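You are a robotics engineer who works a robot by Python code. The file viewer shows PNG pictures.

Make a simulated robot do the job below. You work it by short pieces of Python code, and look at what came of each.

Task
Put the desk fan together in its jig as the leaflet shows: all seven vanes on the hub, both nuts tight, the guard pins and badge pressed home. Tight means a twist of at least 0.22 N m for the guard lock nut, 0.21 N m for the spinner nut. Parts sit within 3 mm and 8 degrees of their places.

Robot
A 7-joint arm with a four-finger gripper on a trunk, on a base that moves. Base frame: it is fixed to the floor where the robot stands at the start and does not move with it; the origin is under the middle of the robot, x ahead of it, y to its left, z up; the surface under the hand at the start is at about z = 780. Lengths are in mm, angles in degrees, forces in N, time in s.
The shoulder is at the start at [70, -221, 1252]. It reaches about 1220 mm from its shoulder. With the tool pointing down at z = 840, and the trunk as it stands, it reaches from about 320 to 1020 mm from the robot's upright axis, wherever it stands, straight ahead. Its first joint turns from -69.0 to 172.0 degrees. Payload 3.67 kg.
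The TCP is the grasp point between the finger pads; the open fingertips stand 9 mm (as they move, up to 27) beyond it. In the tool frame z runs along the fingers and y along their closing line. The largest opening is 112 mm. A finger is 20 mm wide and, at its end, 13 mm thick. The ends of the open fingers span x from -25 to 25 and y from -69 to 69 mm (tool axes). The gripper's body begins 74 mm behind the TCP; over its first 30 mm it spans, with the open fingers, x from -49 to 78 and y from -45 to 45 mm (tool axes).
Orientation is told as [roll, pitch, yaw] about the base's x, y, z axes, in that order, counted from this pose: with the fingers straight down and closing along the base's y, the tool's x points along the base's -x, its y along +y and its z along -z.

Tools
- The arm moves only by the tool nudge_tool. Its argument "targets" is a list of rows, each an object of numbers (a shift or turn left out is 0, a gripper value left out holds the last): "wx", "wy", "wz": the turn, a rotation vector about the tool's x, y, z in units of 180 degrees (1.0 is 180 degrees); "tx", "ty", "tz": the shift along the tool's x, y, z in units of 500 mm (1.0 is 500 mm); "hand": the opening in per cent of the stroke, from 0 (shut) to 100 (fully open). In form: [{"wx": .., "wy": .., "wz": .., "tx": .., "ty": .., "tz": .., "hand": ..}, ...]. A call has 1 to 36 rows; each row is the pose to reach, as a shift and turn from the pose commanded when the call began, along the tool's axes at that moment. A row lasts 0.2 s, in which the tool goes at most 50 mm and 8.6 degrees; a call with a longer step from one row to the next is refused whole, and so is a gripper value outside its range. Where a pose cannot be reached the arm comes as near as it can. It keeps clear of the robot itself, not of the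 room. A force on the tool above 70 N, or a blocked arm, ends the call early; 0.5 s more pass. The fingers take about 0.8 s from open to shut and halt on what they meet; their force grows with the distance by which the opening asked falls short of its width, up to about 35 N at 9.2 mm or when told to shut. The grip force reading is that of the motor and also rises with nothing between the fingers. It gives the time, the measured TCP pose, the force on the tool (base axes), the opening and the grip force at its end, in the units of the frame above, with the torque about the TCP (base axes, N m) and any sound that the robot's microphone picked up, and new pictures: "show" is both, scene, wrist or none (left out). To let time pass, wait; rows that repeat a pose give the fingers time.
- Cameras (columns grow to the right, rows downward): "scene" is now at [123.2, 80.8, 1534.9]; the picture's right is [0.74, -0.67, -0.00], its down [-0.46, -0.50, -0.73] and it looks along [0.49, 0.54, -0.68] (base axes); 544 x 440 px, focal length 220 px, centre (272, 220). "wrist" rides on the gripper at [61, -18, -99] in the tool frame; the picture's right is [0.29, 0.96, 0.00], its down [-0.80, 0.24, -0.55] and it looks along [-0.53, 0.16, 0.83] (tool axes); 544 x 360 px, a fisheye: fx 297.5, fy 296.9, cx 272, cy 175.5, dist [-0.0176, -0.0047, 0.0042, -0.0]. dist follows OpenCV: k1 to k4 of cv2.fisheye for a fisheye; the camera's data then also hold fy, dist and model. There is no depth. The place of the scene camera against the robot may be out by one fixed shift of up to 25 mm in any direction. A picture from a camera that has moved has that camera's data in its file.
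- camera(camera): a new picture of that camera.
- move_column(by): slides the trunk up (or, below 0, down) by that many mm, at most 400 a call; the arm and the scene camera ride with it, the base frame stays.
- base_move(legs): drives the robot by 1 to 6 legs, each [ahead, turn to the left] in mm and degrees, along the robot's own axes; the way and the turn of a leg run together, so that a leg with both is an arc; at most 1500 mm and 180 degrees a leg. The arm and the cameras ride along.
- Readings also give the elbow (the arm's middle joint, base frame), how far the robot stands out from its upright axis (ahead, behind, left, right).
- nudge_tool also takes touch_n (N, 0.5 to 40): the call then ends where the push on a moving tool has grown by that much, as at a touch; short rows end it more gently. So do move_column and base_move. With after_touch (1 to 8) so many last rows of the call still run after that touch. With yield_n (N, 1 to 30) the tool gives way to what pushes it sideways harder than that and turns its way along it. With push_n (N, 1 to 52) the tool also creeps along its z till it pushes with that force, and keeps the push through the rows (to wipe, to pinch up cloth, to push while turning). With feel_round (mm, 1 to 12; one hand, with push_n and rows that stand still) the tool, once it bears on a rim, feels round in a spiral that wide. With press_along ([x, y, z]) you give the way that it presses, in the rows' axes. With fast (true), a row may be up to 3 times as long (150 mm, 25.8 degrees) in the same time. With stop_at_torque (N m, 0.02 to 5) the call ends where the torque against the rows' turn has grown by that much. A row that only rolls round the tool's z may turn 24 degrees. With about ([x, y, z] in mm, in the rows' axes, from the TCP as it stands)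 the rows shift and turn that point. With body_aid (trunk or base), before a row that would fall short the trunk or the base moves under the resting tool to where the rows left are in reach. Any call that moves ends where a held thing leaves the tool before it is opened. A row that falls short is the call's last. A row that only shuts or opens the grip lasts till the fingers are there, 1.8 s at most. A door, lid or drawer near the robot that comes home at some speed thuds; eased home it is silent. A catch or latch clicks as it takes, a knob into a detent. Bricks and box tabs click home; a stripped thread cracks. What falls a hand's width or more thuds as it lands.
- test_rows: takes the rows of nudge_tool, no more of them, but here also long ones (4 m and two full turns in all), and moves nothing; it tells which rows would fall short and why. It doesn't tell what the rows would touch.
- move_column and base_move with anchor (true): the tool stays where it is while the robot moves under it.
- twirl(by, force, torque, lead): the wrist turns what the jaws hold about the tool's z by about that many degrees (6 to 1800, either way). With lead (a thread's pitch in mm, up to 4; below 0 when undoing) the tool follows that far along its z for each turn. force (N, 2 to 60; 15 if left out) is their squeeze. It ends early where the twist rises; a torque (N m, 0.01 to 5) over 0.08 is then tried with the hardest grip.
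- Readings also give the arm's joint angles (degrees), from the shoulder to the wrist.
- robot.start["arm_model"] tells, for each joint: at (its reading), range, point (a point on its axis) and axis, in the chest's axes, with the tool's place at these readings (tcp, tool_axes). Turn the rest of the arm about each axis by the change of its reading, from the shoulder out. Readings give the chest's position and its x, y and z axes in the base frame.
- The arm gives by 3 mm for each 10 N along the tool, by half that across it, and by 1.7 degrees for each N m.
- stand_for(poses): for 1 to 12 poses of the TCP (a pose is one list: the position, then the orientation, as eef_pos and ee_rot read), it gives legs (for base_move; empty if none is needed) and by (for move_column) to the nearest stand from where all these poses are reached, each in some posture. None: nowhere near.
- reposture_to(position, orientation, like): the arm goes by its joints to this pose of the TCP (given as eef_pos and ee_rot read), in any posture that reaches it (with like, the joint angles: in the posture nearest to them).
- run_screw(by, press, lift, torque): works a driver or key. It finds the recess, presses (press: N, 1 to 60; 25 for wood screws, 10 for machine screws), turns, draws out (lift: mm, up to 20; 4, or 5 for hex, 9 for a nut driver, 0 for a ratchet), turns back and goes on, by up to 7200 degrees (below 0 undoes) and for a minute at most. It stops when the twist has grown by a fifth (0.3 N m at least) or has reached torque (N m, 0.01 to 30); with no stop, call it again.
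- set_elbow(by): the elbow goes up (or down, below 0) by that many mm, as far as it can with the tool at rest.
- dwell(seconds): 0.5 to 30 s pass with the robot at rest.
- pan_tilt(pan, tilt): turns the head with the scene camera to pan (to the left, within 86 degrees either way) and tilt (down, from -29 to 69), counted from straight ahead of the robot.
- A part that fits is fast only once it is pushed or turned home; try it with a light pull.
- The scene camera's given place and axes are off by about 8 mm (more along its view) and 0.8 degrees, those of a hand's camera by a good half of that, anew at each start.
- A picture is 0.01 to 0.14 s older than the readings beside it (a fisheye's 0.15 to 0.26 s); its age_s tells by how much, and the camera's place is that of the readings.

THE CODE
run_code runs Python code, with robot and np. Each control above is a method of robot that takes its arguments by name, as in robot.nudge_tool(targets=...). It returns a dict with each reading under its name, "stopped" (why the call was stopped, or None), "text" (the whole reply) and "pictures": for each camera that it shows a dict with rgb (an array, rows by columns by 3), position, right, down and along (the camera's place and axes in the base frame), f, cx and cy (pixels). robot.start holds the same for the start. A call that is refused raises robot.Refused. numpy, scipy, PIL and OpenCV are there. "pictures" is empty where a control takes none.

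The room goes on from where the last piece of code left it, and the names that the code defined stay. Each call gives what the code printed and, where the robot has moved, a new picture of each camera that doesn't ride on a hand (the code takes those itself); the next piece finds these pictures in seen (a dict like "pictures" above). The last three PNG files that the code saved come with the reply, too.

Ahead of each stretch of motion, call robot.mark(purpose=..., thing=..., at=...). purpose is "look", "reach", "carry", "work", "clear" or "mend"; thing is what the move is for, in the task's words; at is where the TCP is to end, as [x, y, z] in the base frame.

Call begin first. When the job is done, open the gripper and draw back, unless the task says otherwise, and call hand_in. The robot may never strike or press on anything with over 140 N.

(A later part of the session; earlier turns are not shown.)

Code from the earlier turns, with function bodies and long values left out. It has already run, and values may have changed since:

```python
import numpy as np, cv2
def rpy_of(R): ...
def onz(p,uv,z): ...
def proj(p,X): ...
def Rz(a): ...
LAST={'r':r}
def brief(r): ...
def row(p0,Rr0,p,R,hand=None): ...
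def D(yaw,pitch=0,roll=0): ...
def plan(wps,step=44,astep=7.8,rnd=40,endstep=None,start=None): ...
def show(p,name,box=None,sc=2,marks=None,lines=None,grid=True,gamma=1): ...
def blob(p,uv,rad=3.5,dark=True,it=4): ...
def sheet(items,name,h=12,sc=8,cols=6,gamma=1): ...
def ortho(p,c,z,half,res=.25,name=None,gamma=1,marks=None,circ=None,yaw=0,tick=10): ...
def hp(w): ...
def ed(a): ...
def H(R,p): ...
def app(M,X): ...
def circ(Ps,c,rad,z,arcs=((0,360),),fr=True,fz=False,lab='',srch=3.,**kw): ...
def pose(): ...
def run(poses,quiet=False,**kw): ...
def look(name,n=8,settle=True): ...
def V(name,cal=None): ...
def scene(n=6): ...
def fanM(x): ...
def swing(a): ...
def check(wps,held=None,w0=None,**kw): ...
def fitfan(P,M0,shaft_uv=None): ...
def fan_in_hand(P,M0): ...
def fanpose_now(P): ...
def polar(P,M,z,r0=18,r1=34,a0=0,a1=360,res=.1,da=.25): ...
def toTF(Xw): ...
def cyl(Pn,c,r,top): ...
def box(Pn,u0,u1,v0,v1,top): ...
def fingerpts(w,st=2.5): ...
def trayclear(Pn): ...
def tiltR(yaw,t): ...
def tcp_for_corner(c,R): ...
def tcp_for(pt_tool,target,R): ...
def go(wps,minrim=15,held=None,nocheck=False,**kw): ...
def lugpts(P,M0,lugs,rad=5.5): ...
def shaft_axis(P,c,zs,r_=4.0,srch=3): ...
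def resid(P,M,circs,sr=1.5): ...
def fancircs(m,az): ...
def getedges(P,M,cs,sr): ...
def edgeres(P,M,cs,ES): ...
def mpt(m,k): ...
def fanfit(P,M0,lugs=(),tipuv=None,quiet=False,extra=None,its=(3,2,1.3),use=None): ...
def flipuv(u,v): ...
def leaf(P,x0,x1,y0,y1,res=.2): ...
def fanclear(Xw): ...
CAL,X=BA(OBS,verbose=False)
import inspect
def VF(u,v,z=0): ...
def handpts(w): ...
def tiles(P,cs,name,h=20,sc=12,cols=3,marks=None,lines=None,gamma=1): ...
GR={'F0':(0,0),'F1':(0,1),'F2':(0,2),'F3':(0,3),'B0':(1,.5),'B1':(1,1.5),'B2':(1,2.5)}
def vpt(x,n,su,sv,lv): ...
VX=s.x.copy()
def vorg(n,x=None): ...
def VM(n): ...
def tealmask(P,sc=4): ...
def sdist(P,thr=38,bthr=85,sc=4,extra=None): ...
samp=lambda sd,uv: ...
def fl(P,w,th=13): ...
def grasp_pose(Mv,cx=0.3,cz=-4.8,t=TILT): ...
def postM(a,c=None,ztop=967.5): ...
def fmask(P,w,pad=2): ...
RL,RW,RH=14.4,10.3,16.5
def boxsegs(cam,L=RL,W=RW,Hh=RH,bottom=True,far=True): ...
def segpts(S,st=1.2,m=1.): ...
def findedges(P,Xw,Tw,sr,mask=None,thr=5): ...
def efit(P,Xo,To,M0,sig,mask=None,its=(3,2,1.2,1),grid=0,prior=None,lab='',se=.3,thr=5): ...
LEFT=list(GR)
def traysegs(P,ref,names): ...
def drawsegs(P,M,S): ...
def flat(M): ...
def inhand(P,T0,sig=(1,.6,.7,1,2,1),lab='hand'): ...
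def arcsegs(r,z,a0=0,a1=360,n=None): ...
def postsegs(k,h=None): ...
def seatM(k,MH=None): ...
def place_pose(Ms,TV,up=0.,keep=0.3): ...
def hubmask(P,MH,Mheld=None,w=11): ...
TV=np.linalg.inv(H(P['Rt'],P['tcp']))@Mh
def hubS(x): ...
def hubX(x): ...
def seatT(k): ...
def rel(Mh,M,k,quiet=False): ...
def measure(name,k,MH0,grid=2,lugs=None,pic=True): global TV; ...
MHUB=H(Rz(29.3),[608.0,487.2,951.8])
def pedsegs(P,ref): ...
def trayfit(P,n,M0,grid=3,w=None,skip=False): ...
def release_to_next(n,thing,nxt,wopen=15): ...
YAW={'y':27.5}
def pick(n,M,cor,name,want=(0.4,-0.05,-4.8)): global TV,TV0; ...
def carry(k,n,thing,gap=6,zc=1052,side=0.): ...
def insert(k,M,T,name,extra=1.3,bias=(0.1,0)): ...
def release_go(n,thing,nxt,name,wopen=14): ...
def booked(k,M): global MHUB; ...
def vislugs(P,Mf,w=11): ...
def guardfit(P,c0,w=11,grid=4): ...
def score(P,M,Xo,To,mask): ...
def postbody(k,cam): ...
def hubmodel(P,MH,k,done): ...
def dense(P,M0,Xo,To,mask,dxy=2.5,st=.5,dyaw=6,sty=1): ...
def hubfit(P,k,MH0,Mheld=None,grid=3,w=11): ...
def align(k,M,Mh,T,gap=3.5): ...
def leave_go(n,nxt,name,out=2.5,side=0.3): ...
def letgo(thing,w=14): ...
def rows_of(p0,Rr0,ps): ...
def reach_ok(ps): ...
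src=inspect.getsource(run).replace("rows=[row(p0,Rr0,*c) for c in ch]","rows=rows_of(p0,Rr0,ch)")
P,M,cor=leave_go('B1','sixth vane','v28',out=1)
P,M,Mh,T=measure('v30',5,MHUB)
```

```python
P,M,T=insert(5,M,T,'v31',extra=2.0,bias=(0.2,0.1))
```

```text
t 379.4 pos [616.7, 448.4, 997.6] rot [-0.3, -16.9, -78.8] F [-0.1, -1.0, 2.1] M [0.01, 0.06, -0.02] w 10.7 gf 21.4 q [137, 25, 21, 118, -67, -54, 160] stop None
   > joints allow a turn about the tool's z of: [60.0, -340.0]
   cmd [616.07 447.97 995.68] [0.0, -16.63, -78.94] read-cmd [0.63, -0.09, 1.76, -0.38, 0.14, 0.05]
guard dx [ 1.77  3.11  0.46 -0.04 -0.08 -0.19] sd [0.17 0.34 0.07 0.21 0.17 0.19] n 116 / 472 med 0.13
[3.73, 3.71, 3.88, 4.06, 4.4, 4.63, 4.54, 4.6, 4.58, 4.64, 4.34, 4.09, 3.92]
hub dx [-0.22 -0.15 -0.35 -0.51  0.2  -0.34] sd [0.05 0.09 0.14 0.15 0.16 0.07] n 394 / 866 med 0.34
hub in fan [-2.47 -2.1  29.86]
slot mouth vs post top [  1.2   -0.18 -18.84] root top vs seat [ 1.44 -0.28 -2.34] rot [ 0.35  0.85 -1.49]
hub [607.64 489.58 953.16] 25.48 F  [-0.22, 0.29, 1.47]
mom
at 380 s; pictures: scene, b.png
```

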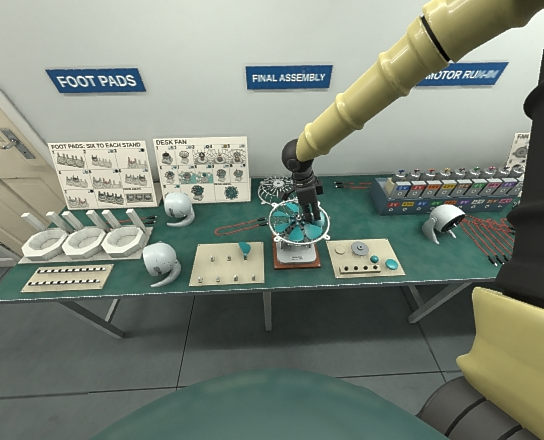

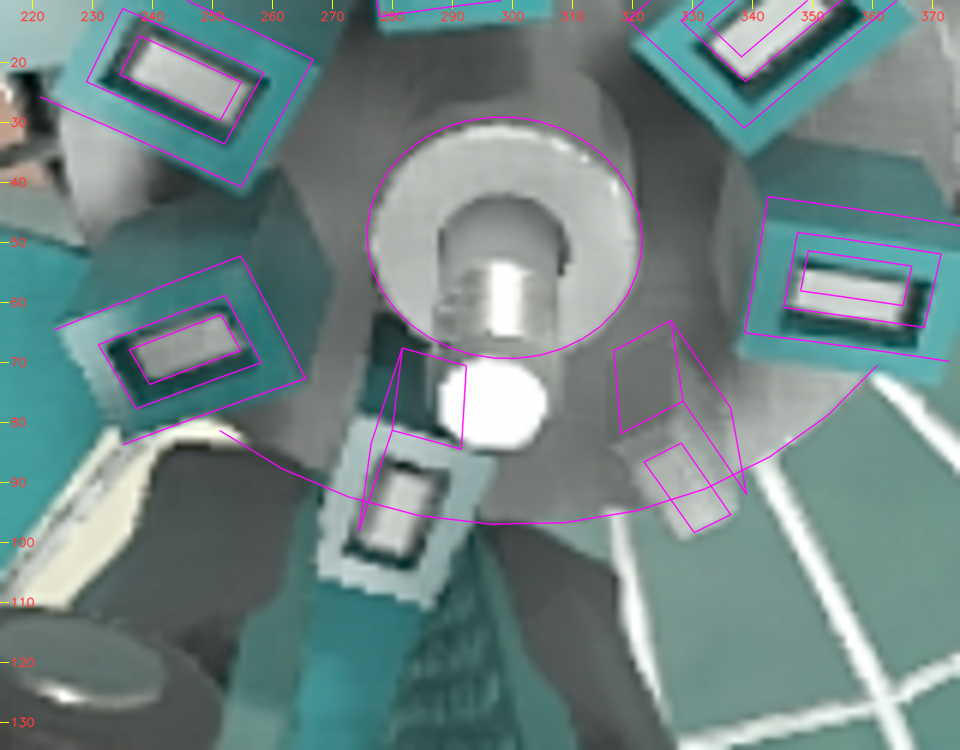

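```python
Mh=H(P['Rt'],P['tcp'])@TV
M,S=hubfit(P,5,H(Rz(23),[607.6,488,950.5]),Mh);T=rel(Mh,M,5);print(M[:3,3],np.degrees(np.arctan2(M[1,0],M[0,0])))
assert abs(T[2,3])<1.5
booked(5,M);letgo('sixth vane')
P,M,cor=leave_go('B0','seventh vane','v32',out=1.5)
```

```text
guard dx [ 1.61  0.61  0.38 -0.08 -0.2  -0.09] sd [0.15 0.27 0.06 0.19 0.13 0.18] n 148 / 472 med 0.11
[3.95, 3.98, 4.08, 4.24, 4.59, 4.88, 5.51, 5.64, 5.02, 4.77, 4.48, 4.41, 4.26]
hub dx [-0.23  0.5   1.04  0.36 -0.05 -0.41] sd [0.04 0.08 0.11 0.14 0.14 0.06] n 601 / 866 med 0.36
hub in fan [-0.26 -0.51 31.24]
slot mouth vs post top [ -0.04   0.05 -17.22] root top vs seat [-0.05 -0.04 -0.72] rot [ 0.31 -0.05  0.41]
[608.45 488.45 951.92] 23.586667326852282
t 380.7 pos [617.0, 448.9, 997.1] rot [-0.3, -16.7, -78.8] F [1.3, -0.1, 0.3] M [0.0, -0.01, -0.02] w 13.6 gf 0.1 q [136, 25, 21, 118, -66, -54, 160] stop None
   > mean force: [0.06, -0.01, 0.26]
   > joints allow a turn about the tool's z of: [60.0, -340.0]
22 rows; clearance rim/stand/shaft [22.15 43.62 12.77] at end [ 38.31  49.29 144.29] lowest 810.1
t 385.8 pos [543.6, 672.6, 843.5] rot [-0.1, -14.9, 15.1] F [-0.8, -0.9, 0.3] M [0.0, 0.0, 0.0] w 23.5 gf 0.0 q [115, 12, 35, 115, -105, -40, 114] stop None
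   > joints allow a turn about the tool's z of: [70.0, -190.0]
   cmd [543.37 674.4  842.85] [-0.0, -15.0, 14.98] read-cmd [0.26, -1.88, 0.65, -0.14, 0.04, 0.06]
tray dx [-2.56  2.26  1.09 -0.06 -0.06  0.03] sd [0.38 0.12 0.83 0.25 0.28 0.13] n 86 / 159 med 0.15
finger corner in vane frame [ 3.36 -2.26 -0.89]
at 386 s; pictures: scene, a.png, b.png
```

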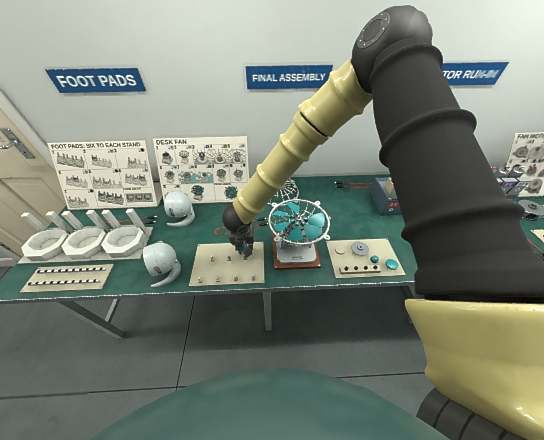

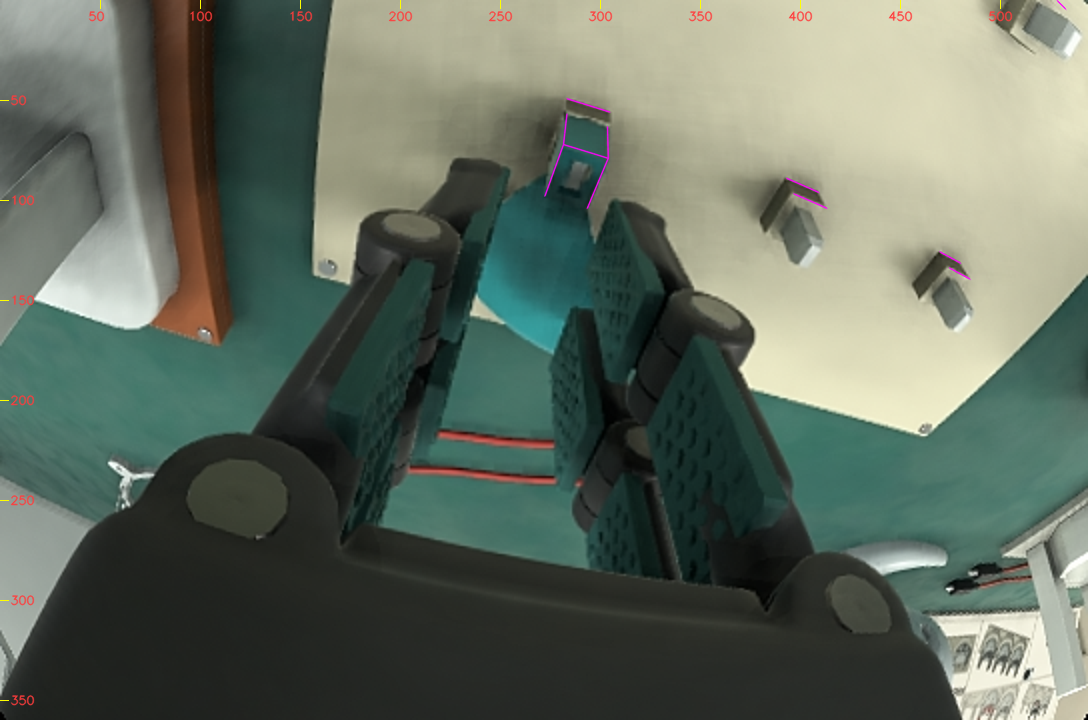

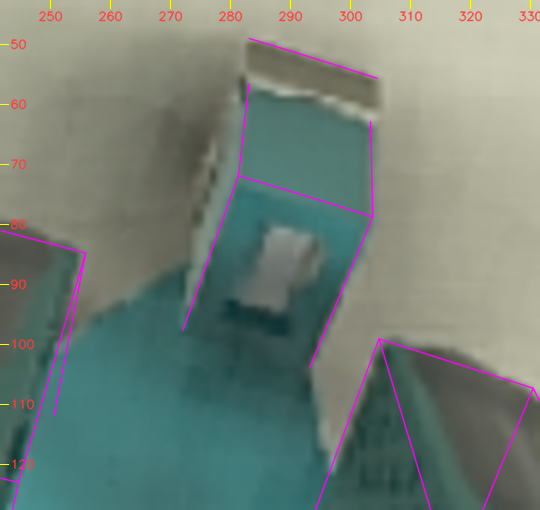

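```python
_ped=pedsegs
def pedsegs(P,ref):
    S=list(_ped(P,ref));Mi=np.linalg.inv(VM(ref));l,w=3.55,1.52
    for n in GR:
        if n in LEFT:continue
        T=Mi@VM(n)@H(np.eye(3),[-.35,0,-.2]);c=[(-l,-w,0),(l,-w,0),(l,w,0),(-l,w,0)]
        S+=[app(T,np.array([c[i],c[(i+1)%4]],float)) for i in range(4)]*2
        cam=app(np.linalg.inv(VM(n)),P['position']);sy=np.sign(cam[1]);L,W=VX[9]/2,VX[10]/2;T=Mi@VM(n)
        if abs(cam[1])>25:S+=[app(T,np.array(s,float)) for s in(((-L,sy*W,-24.62),(L,sy*W,-24.62)),((-L,sy*W,-16.5),(L,sy*W,-16.5)))]
    return np.array(S)
for dz in(-1,0,1):
    M,S,cor=trayfit(P,'B0',VM('B0')@H(np.eye(3),[-2,2.2,dz]),grid=1)
show(P,'a.png',box=(260,30,500,180),sc=5,lines=drawsegs(P,M,S))
L0=LEFT;LEFT=['B0','B1'];Q=V('v28');trayfit(Q,'B1',VM('B1'));LEFT=L0
```

```text
tray dx [ 0.27  0.27  0.16  0.19 -0.05  0.08] sd [0.17 0.07 0.26 0.11 0.11 0.08] n 227 / 447 med 0.22
finger corner in vane frame [ 2.53 -2.48  1.04]
tray dx [ 0.25  0.25 -0.8   0.18 -0.05  0.08] sd [0.17 0.07 0.26 0.11 0.11 0.08] n 227 / 447 med 0.22
finger corner in vane frame [ 2.55 -2.46  1.  ]
tray dx [ 0.14  0.21 -1.61  0.11 -0.09  0.05] sd [0.17 0.07 0.26 0.11 0.11 0.08] n 222 / 447 med 0.19
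finger corner in vane frame [ 2.65 -2.42  0.81]
tray dx [-2.11  1.06 -0.75 -0.12  0.13 -0.07] sd [0.07 0.05 0.1  0.1  0.1  0.06] n 216 / 442 med 0.26
finger corner in vane frame [ 2.91 -1.06  0.95]
at 386 s; pictures: a.png
```

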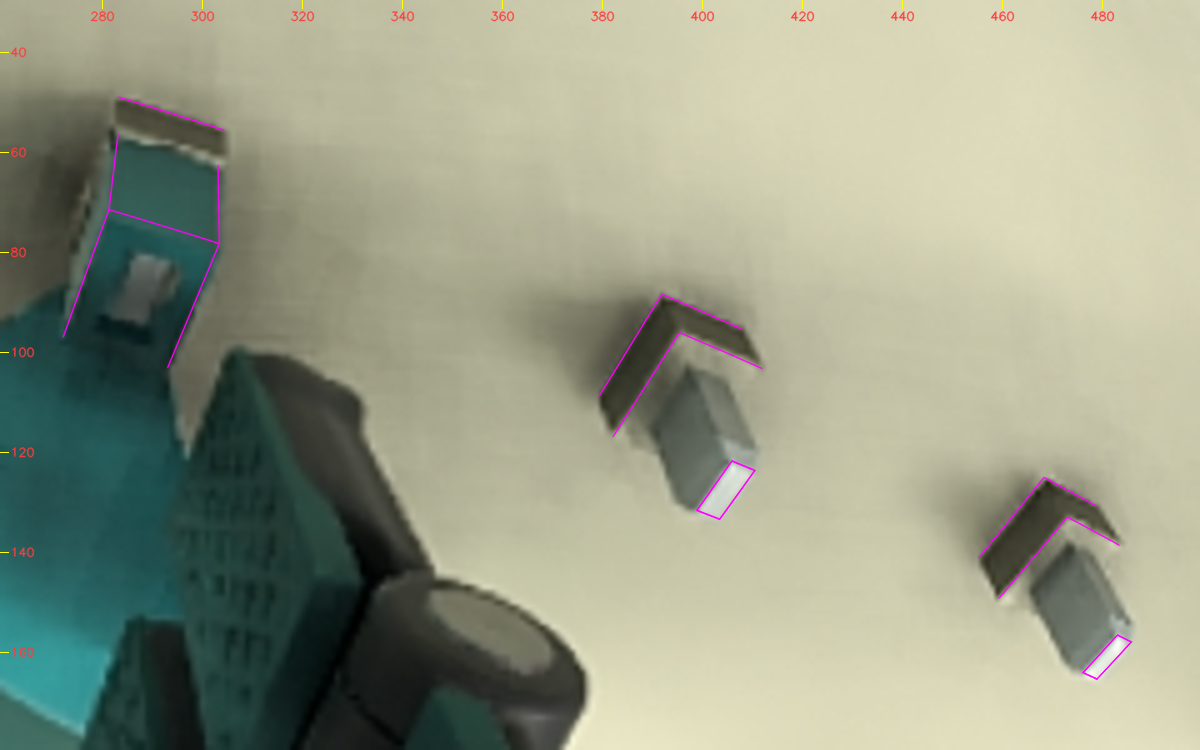

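```python
M,S,cor=trayfit(P,'B0',VM('B0')@H(np.eye(3),[-2,2.2,-.5]),grid=1)
r=pick('B0',M,cor,'v33',want=(2.3,-0.1,-4.7))
```

```text
tray dx [ 0.26  0.26 -0.31  0.18 -0.04  0.08] sd [0.17 0.07 0.26 0.11 0.11 0.08] n 227 / 447 med 0.22
finger corner in vane frame [ 2.54 -2.47  1.01]
t 388.3 pos [541.1, 674.6, 838.5] rot [-0.2, -14.6, 15.2] F [-0.2, -0.7, 0.3] M [-0.05, 0.08, 0.02] w 10.4 gf 21.0 q [115, 12, 35, 114, -105, -40, 114] stop None
   > mean force: [-0.07, -1.15, 0.44]
   > joints allow a turn about the tool's z of: [70.0, -180.0]
   cmd [542.53 676.62 837.14] [-0.0, -15.0, 14.98] read-cmd [-0.66, -1.79, 1.81, -0.27, 0.3, 0.15]
tray dx [ 0.84 -0.21 -1.45  0.5  -0.01  0.1 ] sd [0.18 0.07 0.24 0.11 0.11 0.08] n 212 / 447 med 0.23
finger corner in vane frame [ 1.47  0.11 -3.25]
hand dx [ 0.44  0.22  0.89 -0.33  3.03  0.7 ] sd [0.31 0.15 0.58 0.52 0.58 0.83] n 63 / 63 med 0.26
TV0 [25.58 -0.11 23.38] TV [24.92  0.1  22.63]
at 388 s; pictures: scene, a.png
```

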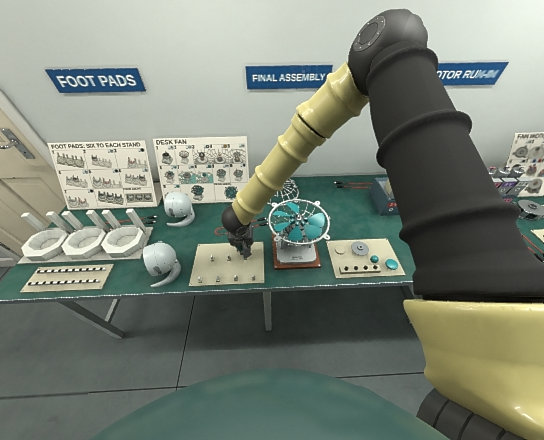

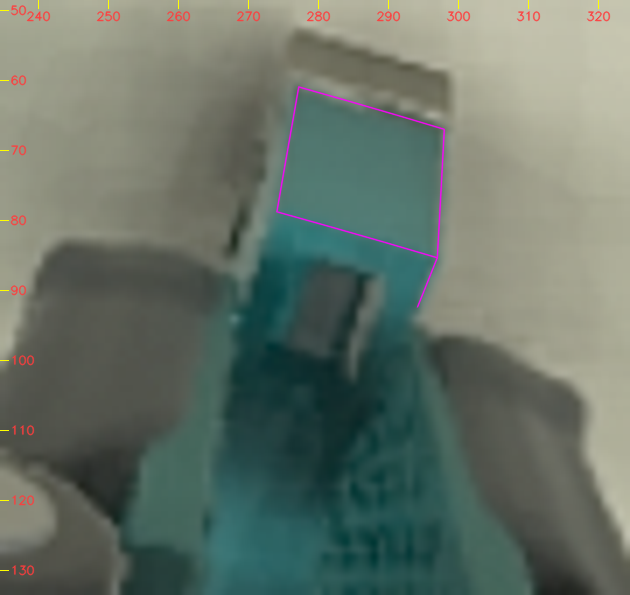

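```python
r=carry(6,'B0','seventh vane',zc=1056)
P,M,Mh,T=measure('v34',6,MHUB);show(P,'a.png',gamma=.8)
```

```text
15 rows; clearance rim/stand/shaft [ 9.27 41.96 10.58] at end [ 9.27 41.96 10.85] lowest 789.1
t 392.5 pos [641.7, 467.8, 1019.0] rot [-0.1, -17.1, -27.6] F [-0.2, -0.4, -0.1] M [0.01, -0.02, 0.01] w 10.4 gf 20.7 q [138, 30, 24, 121, -84, -51, 121] stop None
   > joints allow a turn about the tool's z of: [50.0, -290.0]
   cmd [ 643.94  468.51 1020.26] [0.0, -17.11, -27.84] read-cmd [-1.64, -0.84, -0.73, -0.03, 0.03, 0.18]
hand dx [0.56 0.11 0.75 0.09 1.95 0.79] sd [0.32 0.15 0.59 0.58 0.5  0.83] n 58 / 63 med 0.23
guard dx [ 1.81  0.5   0.99  0.16 -0.08 -0.14] sd [0.24 0.13 0.06 0.17 0.21 0.17] n 155 / 472 med 0.12
[5.18, 5.47, 5.79, 6.45, 6.81, 6.36, 5.84, 5.49, 5.15, 4.92, 4.78, 4.8, 4.83]
hub dx [ 0.08 -0.23  0.63 -0.56 -0.5  -0.16] sd [0.09 0.07 0.15 0.23 0.21 0.08] n 580 / 835 med 0.24
hub in fan [ 0.9  -0.35 30.83]
slot mouth vs post top [-0.94 -0.84  3.85] root top vs seat [-0.76 -0.99 20.35] rot [0.55 0.59 3.14]
hub [610.15 488.45 954.02] 21.43
at 393 s; pictures: scene, b.png, a.png
```

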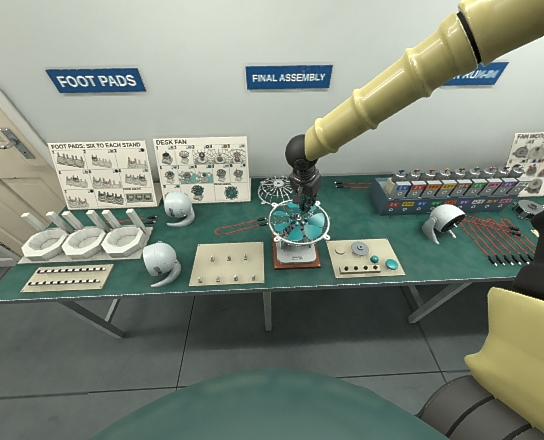

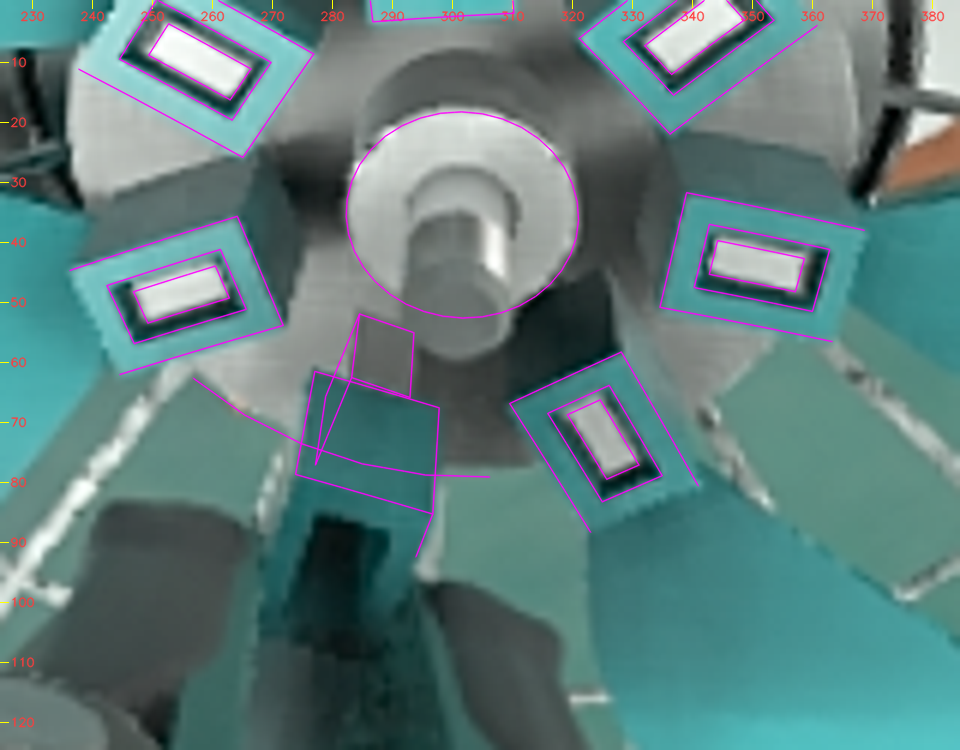

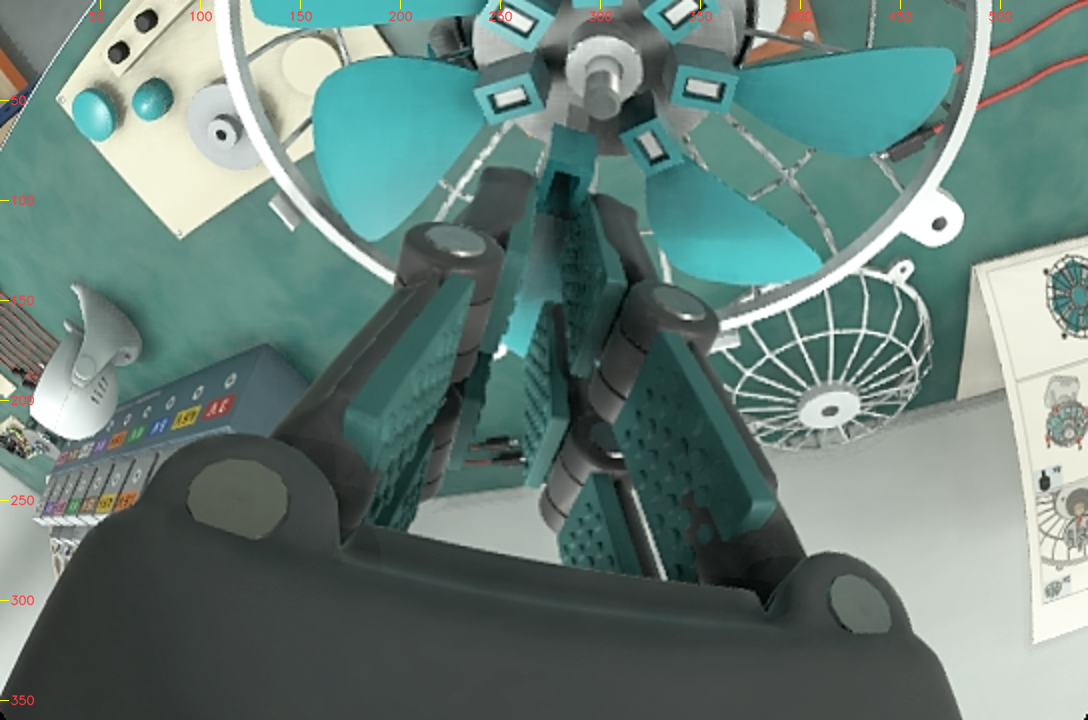

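```python
mo=app(T,np.array([0,0,-RH]));a=YAW['y'];p,R=pose();g=mo[2]
d=Rz(a)@np.array([.25-mo[0],.1-mo[1],0]);lat=ed(a+90)
zs=[(1.3,0),(g,0),(g+2,0),(g+4.5,.4),(g+8,1.),(g+11.5,1.2),(g+14,1.2),(g+15.7,1.2),(g+18.5,1.2)]
r=run([(p+d+l*lat+[0,0,-z],R) for z,l in zs],touch_n=4)
P=look('v35');Mh=H(P['Rt'],P['tcp'])@TV
M2,S=hubfit(P,6,H(Rz(24),M[:3,3]-[.5,0,1]),Mh);T2=rel(Mh,M2,6);print(M2[:3,3],np.degrees(np.arctan2(M2[1,0],M2[0,0])));brief(LAST['r'])
show(P,'b.png',box=(215,10,375,135),sc=6,lines=drawsegs(P,M2,S),gamma=.7)
```

```text
t 395.4 pos [646.4, 468.0, 1002.5] rot [-0.2, -16.7, -27.6] F [-1.1, -0.5, 0.0] M [-0.03, 0.06, 0.01] w 10.4 gf 21.1 q [136, 30, 24, 120, -86, -50, 122] stop stopped in row 9: the force on the tool changed by as much as was asked; the commanded pose now lies on the row's line, as far along as the tool got
   > joints allow a turn about the tool's z of: [50.0, -290.0]
   > stopped in row 9: the force on the tool changed by as much as was asked; the commanded pose now lies on the row's line, as far along as the tool got
   cmd [ 645.98  469.85 1002.91] [-0.0, -17.11, -27.84] read-cmd [0.04, -1.09, 0.0, 0.02, 0.42, 0.24]
guard dx [-0.48 -0.25 -1.12  0.05 -0.26 -0.02] sd [0.26 0.14 0.05 0.15 0.21 0.17] n 158 / 472 med 0.12
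[4.65, 4.59, 4.64, 4.79, 4.97, 5.09, 5.52, 6.17, 6.77, 6.26, 5.58, 5.25, 4.98]
hub dx [ 0.16 -0.19  0.77 -0.61 -1.02  0.02] sd [0.08 0.07 0.12 0.21 0.2  0.08] n 577 / 835 med 0.27
hub in fan [ 0.5  -0.15 30.97]
slot mouth vs post top [  0.56   0.25 -12.32] root top vs seat [0.82 0.21 4.18] rot [ 0.13  0.92 -1.45]
[609.34 488.   952.67] 26.02392602667945
t 395.9 pos [646.5, 468.2, 1002.5] rot [-0.3, -16.8, -27.9] F [-4.2, 0.2, 1.0] M [0.06, 0.15, 0.06] w 10.4 gf 21.3 q [136, 30, 24, 120, -86, -50, 122] stop None
   > mean force: [-2.4, 0.62, 0.46]
at 396 s; pictures: scene, b.png
```

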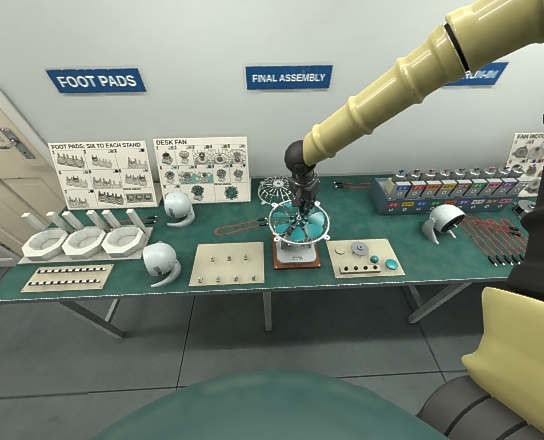

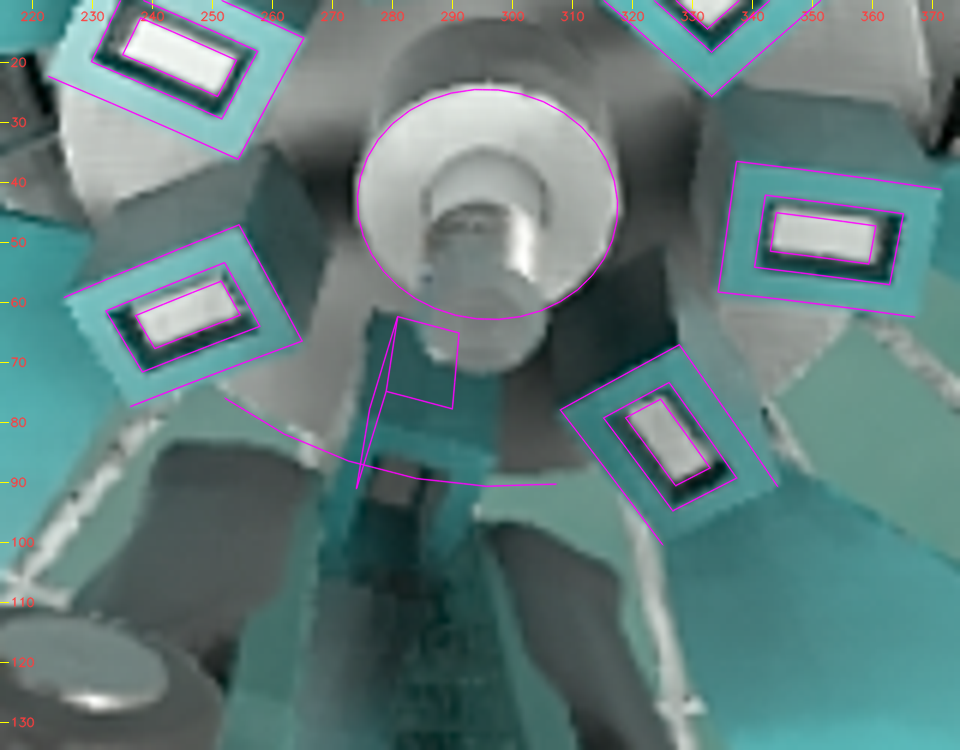

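```python
p,R=pose();d=Rz(a)@np.array([-.8,0,0])
r=run([(p+d+[0,0,-z],R) for z in(.5,2,3.5,4.8,6.2)],touch_n=4.5)
P=look('v36');Mh=H(P['Rt'],P['tcp'])@TV
M2,S=hubfit(P,6,flat(M2)@H(np.eye(3),[0,0,-.8]),Mh);T2=rel(Mh,M2,6);print(M2[:3,3],np.degrees(np.arctan2(M2[1,0],M2[0,0])));brief(LAST['r'])
show(P,'b.png',box=(215,10,375,135),sc=6,lines=drawsegs(P,M2,S),gamma=.7)
```

```text
t 397.5 pos [646.1, 469.8, 1002.7] rot [-0.5, -17.2, -27.6] F [0.7, -2.6, -0.3] M [-0.06, 0.01, 0.09] w 10.4 gf 20.9 q [136, 30, 24, 120, -86, -50, 123] stop stopped in row 5: the force on the tool changed by as much as was asked; the commanded pose now lies on the row's line, as far along as the tool got
   > joints allow a turn about the tool's z of: [50.0, -290.0]
   > stopped in row 5: the force on the tool changed by as much as was asked; the commanded pose now lies on the row's line, as far along as the tool got
   cmd [ 645.28  470.23 1001.69] [-0.0, -17.11, -27.84] read-cmd [1.05, 0.28, 0.01, -0.48, 0.11, 0.18]
guard dx [-1.34  0.18  0.66  0.4  -0.24 -0.15] sd [0.26 0.14 0.05 0.15 0.2  0.17] n 158 / 472 med 0.12
[4.63, 4.6, 4.7, 4.86, 4.97, 5.16, 5.53, 6.38, 6.86, 6.16, 5.52, 5.22, 4.95]
hub dx [-0.01  0.01  0.87 -0.48 -1.03  0.01] sd [0.07 0.07 0.11 0.21 0.18 0.08] n 583 / 797 med 0.26
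hub in fan [ 0.78 -0.12 31.07]
slot mouth vs post top [  0.43   0.13 -14.21] root top vs seat [0.66 0.12 2.28] rot [ 0.02  0.81 -3.46]
[608.41 487.66 953.39] 28.035109957401065
t 398.0 pos [646.1, 469.8, 1002.7] rot [-0.5, -17.2, -27.6] F [-0.3, -1.7, -0.3] M [-0.07, 0.05, 0.08] w 10.4 gf 22.0 q [136, 30, 24, 120, -86, -50, 123] stop None
   > mean force: [-0.41, -1.7, -0.15]
at 398 s; pictures: scene, b.png
```

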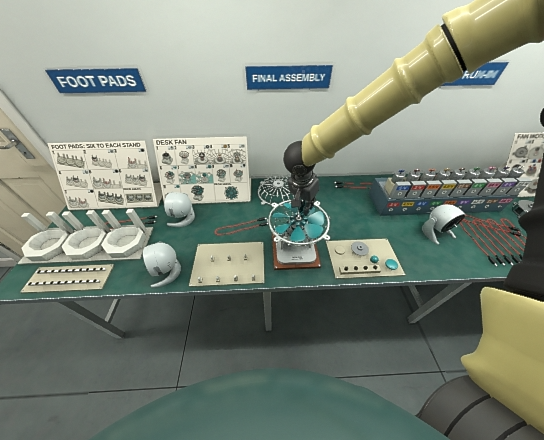

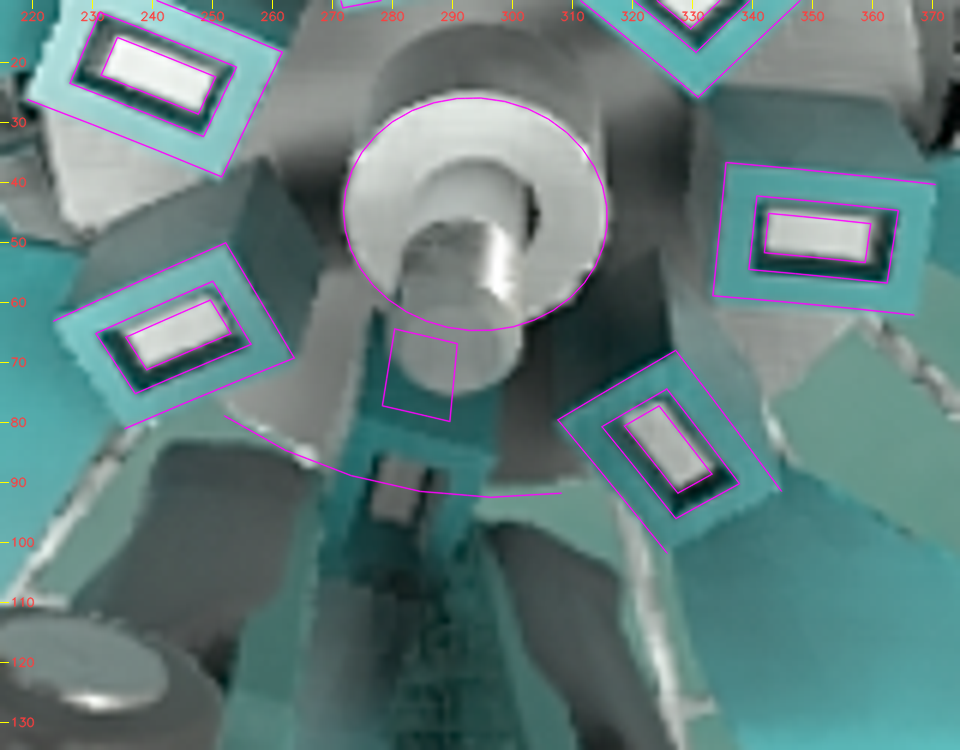

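```python
p,R=pose();d=Rz(a)@np.array([-.3,-1.0,0])
r=run([(p+d*.7+[0,0,-.8],R),(p+d+[0,0,-2],R),(p+d+[0,0,-3.2],R)])
P=look('v37');Mh=H(P['Rt'],P['tcp'])@TV
M2,S=hubfit(P,6,flat(M2)@H(np.eye(3),[0,0,-.8]),Mh);T2=rel(Mh,M2,6);print(M2[:3,3],np.degrees(np.arctan2(M2[1,0],M2[0,0])));brief(LAST['r'])
show(P,'b.png',box=(215,10,375,135),sc=6,lines=drawsegs(P,M2,S),gamma=.7)
```

```text
t 399.0 pos [644.5, 470.7, 997.0] rot [-0.4, -17.2, -27.7] F [0.0, 0.1, 1.3] M [0.05, 0.06, 0.0] w 10.4 gf 21.8 q [136, 30, 24, 120, -86, -50, 123] stop None
   > joints allow a turn about the tool's z of: [50.0, -290.0]
   cmd [644.54 469.48 998.49] [-0.0, -17.11, -27.84] read-cmd [0.27, 0.73, -1.64, -0.31, 0.08, 0.11]
guard dx [-0.39  0.44  0.72  0.33 -0.29 -0.04] sd [0.28 0.14 0.05 0.15 0.2  0.17] n 155 / 472 med 0.12
[4.9, 5.17, 5.69, 6.63, 6.53, 5.61, 5.26, 4.96, 4.81, 4.66, 4.58, 4.66, 4.64]
hub dx [ 0.24 -0.05  0.83 -0.31 -1.01  0.51] sd [0.08 0.07 0.11 0.2  0.19 0.07] n 592 / 797 med 0.25
hub in fan [ 0.55  0.   31.03]
slot mouth vs post top [  0.44   0.08 -18.1 ] root top vs seat [ 0.64  0.09 -1.6 ] rot [-0.04  0.69 -0.98]
[608.04 487.91 954.14] 25.552120721657733
t 399.5 pos [644.5, 470.6, 997.0] rot [-0.4, -17.1, -27.7] F [-0.6, -0.3, 0.3] M [0.03, -0.01, 0.0] w 10.4 gf 21.4 q [136, 30, 24, 120, -86, -50, 123] stop None
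   > mean force: [-0.26, 0.51, 0.61]
at 399 s; pictures: scene, b.png
```

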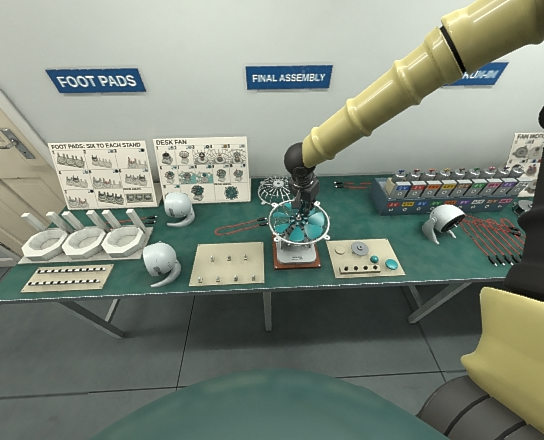

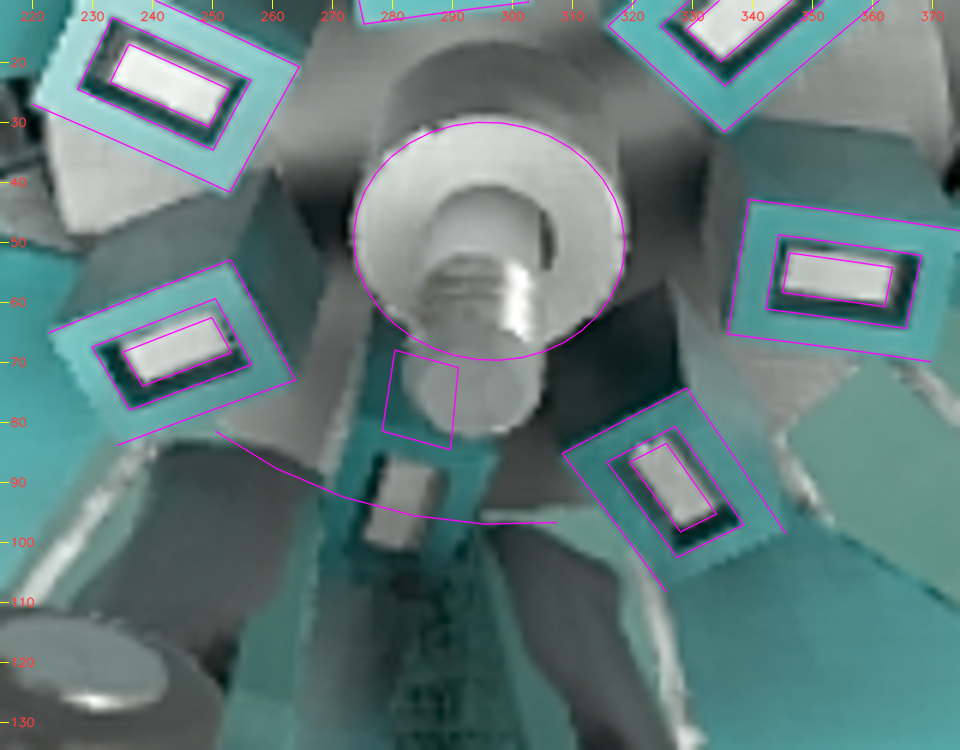

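```python
booked(6,M2)
TS=np.array(arcsegs(3.25,68.6,0,360,24));Xt,Tt=segpts(TS,1,.4)
items=[]
for nm,z in(('v0',922.4),('v12',922.5),('v13',922.5),('v16',922),('v22',922),('v26',921.5),('v30',922),('v31',920.5),('v34',923),('v37',923)):
    Q=V(nm);Mg,_=guardfit(Q,[608.3,487.3,z],w=max(11,Q['w']))
    Mt=efit(Q,Xt,Tt,Mg,[1.5,1.5,.01,.01,.01,.01],None,its=(2,1.3,1),lab=None,grid=1.5)
    print(nm,round(rpy_of(Q['Rt'])[2]),'tip in guard frame',(np.linalg.inv(Mg)@Mt)[:2,3]);items.append((nm,Q,proj(Q,app(Mt,np.array([0,0,68.6])))))
sheet(items,'a.png',h=14,sc=7,cols=5)
```

```text
guard dx [-0.32 -1.77 -0.08 -0.13 -0.04 -0.08] sd [0.09 0.11 0.08 0.2  0.14 0.15] n 131 / 472 med 0.12
v0 105 tip in guard frame [0.22 0.34]
guard dx [-0.32 -0.67  0.05  0.23  0.05  0.08] sd [0.12 0.26 0.07 0.22 0.16 0.16] n 145 / 472 med 0.11
v12 81 tip in guard frame [0.17 1.  ]
guard dx [-0.47 -0.01 -0.08  0.35  0.04  0.05] sd [0.13 0.27 0.06 0.2  0.14 0.15] n 149 / 472 med 0.12
v13 81 tip in guard frame [0.36 0.36]
guard dx [-0.35 -1.52 -0.1  -0.08 -0.06  0.17] sd [0.12 0.1  0.06 0.15 0.13 0.07] n 193 / 472 med 0.14
v16 132 tip in guard frame [0.12 0.5 ]
guard dx [ 0.43  0.7   0.24 -0.13  0.07  0.01] sd [0.26 0.14 0.08 0.17 0.21 0.15] n 145 / 472 med 0.12
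v22 -180 tip in guard frame [-1.16  0.44]
guard dx [-0.13  0.6  -0.19  0.1  -0.24 -0.12] sd [0.1  0.14 0.06 0.13 0.16 0.07] n 187 / 472 med 0.13
v26 -129 tip in guard frame [-0.6   0.32]
guard dx [ 1.45  1.46  0.09  0.18 -0.27 -0.12] sd [0.11 0.09 0.07 0.1  0.12 0.09] n 179 / 472 med 0.11
v30 -79 tip in guard frame [-0.31  0.03]
guard dx [ 0.81  1.54  0.18 -0.08 -0.21 -0.08] sd [0.15 0.27 0.06 0.19 0.13 0.18] n 148 / 472 med 0.11
v31 -79 tip in guard frame [-0.29 -0.64]
guard dx [ 1.22  1.06  0.19  0.17 -0.09 -0.14] sd [0.24 0.13 0.06 0.17 0.21 0.17] n 155 / 472 med 0.12
v34 -28 tip in guard frame [-0.1   0.38]
guard dx [-0.49  0.83  0.11  0.34 -0.29 -0.04] sd [0.28 0.14 0.05 0.15 0.2  0.17] n 155 / 472 med 0.12
v37 -28 tip in guard frame [0.02 0.4 ]
at 399 s; pictures: a.png
```

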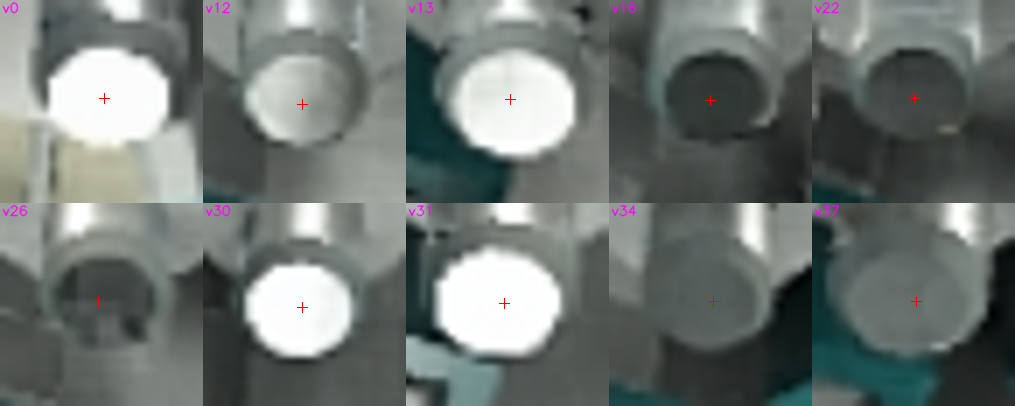

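```python
letgo('seventh vane')
p,R=pose();o=1.8*ed(YAW['y']);YD=-30;tg=np.array([662.2,233.5,838.])
pre=[(p+o*.8+[0,0,.6],R,None),(p+o+[0,0,4],R,None),(p+o+[0,0,14],R,None)]
wps=[(np.r_[(p+o)[:2],1040],R),(np.r_[tg[:2],1030],D(YD),hp(40)),(tg,D(YD),hp(40))]
mc=check(wps,rnd=30,endstep=5);assert mc[0]>12 and mc[2]>5
ps=pre+plan(wps,rnd=30,endstep=5,start=pre[-1][:2]);assert reach_ok(ps)
robot.mark(purpose='reach',thing='clamp disc',at=[662.2,233.5,824.])
r=run(ps);P=look('d1');show(P,'a.png',gamma=.8)
ortho(P,tg,804,45,res=.1,name='b.png',yaw=YD)
Sn=scene();uv=proj(Sn,[609,488,965]);show(Sn,'c.png',box=(uv[0]-40,uv[1]-35,uv[0]+40,uv[1]+45),sc=9)
```

```text
t 400.2 pos [644.4, 468.8, 996.5] rot [-0.4, -17.1, -27.7] F [-0.5, -1.1, -1.3] M [0.01, -0.02, -0.03] w 13.5 gf 0.1 q [136, 30, 24, 120, -86, -50, 123] stop None
   > mean force: [-0.19, -0.24, 0.36]
   > joints allow a turn about the tool's z of: [50.0, -290.0]
14 rows; clearance rim/stand/shaft [24.2  46.4  13.03] at end [ 63.  74. 169.] lowest 811.9
t 404.2 pos [661.2, 233.5, 834.8] rot [-0.2, 0.1, -30.1] F [0.7, 0.0, 1.0] M [-0.02, 0.01, 0.01] w 39.5 gf 0.1 q [131, 58, 10, 114, -85, -44, 93] stop None
   > joints allow a turn about the tool's z of: [80.0, -260.0]
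   cmd [662.2 233.5 838. ] [0.0, 0.0, -30.0] read-cmd [-0.69, 0.13, -2.41, -0.1, 0.16, -0.06]
at 405 s; pictures: scene, a.png, b.png, c.png
```

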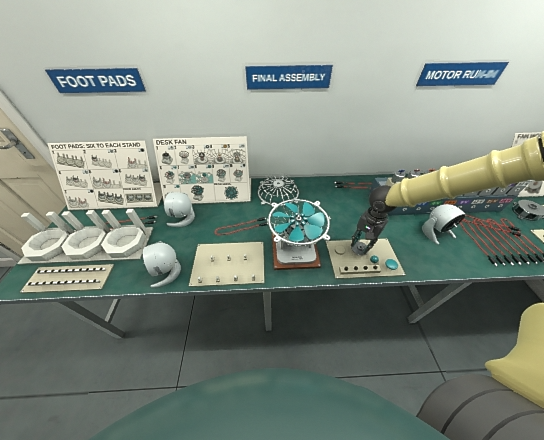

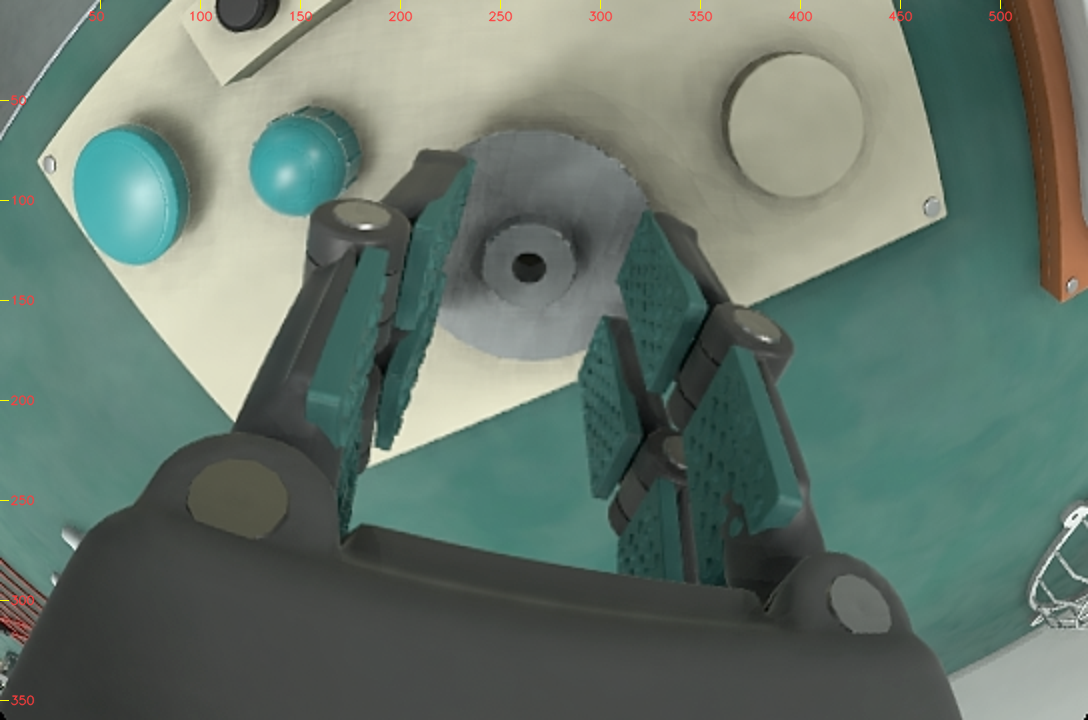

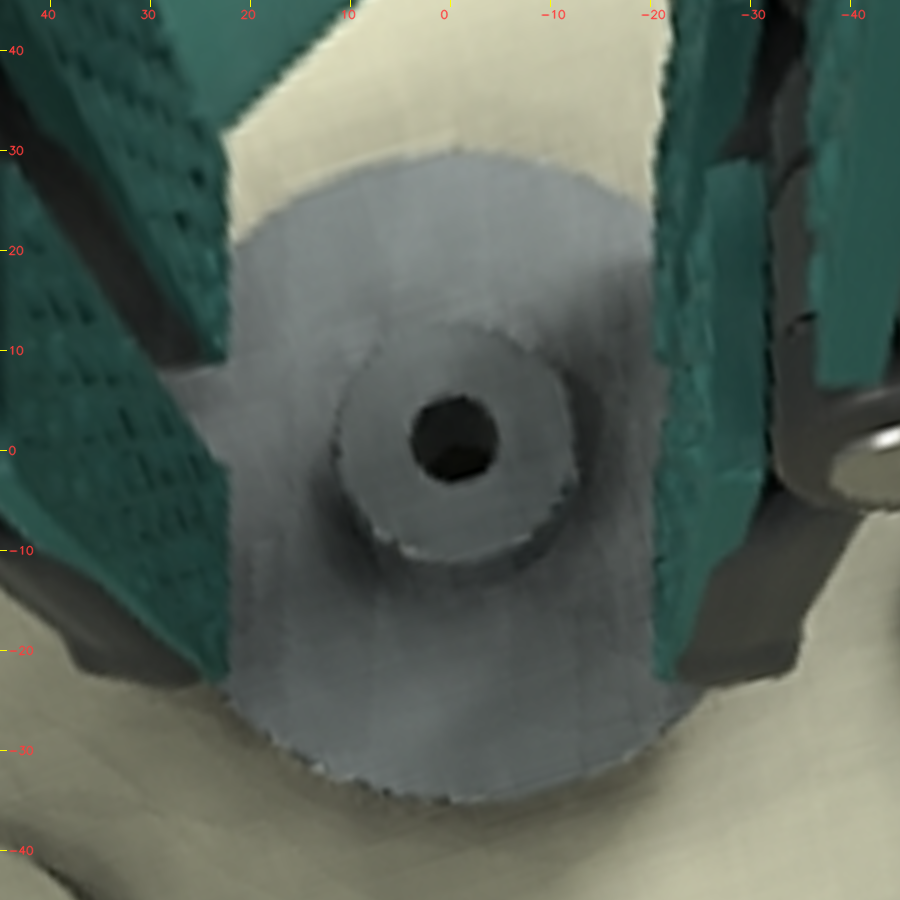

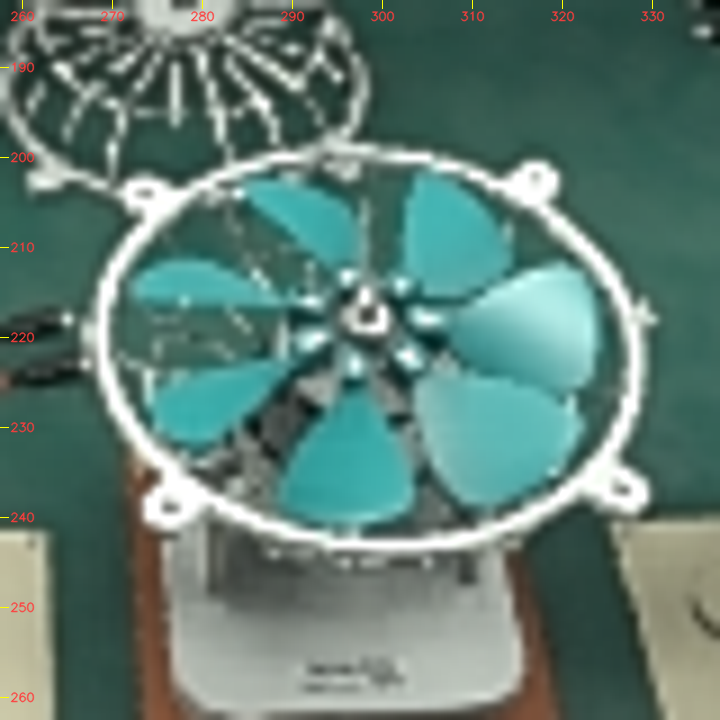

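```python
uvs=np.array([blob(P,(465.5,103.5),5),blob(P,(25,81.5),4)]);print(uvs)
for zz in(785,786,787): 
    a_,b_=onz(P,uvs[0],zz),onz(P,uvs[1],zz);print(zz,a_,b_,np.linalg.norm(a_-b_))
print(np.linalg.norm(X['tBL']-X['tFR']),X['tBL'],X['tFR'])
c1=circ(P,(662.8,232.6),4.4,804,sign=1,lab='bore')
c2=circ(P,c1[:2],12,804,arcs=((60,240),),sign=-1,lab='knob')
c3=circ(P,c1[:2],33.5,796,arcs=((120,180),(-60,0)),sign=1,lab='plate')
print(c1,c2,c3)
show(P,'a.png',box=(110,40,330,190),sc=5,gamma=.7)
```

```text
[[462.57 102.31]
 [ 25.86  80.78]]
785 [673.82 359.23 785.  ] [585.51  78.78 785.  ] 294.0341435145968
786 [673.36 358.55 786.  ] [585.61  79.87 786.  ] 292.167411661224
787 [672.89 357.87 787.  ] [585.7   80.97 787.  ] 290.30067980785117
294.2182528550345 [673.56 360.17 784.37] [586.04  79.27 785.44]
bore c [662.87, 232.58] r 4.37 z 804.00 n 91 med 0.06
knob c [662.29, 232.92] r 11.67 z 804.00 n 46 med 0.11
plate c [662.93, 233.06] r 34.42 z 796.00 n 20 med 0.09
[662.87 232.58   4.37 804.  ] [662.29 232.92  11.67 804.  ] [662.93 233.06  34.42 796.  ]
at 405 s; pictures: a.png
```

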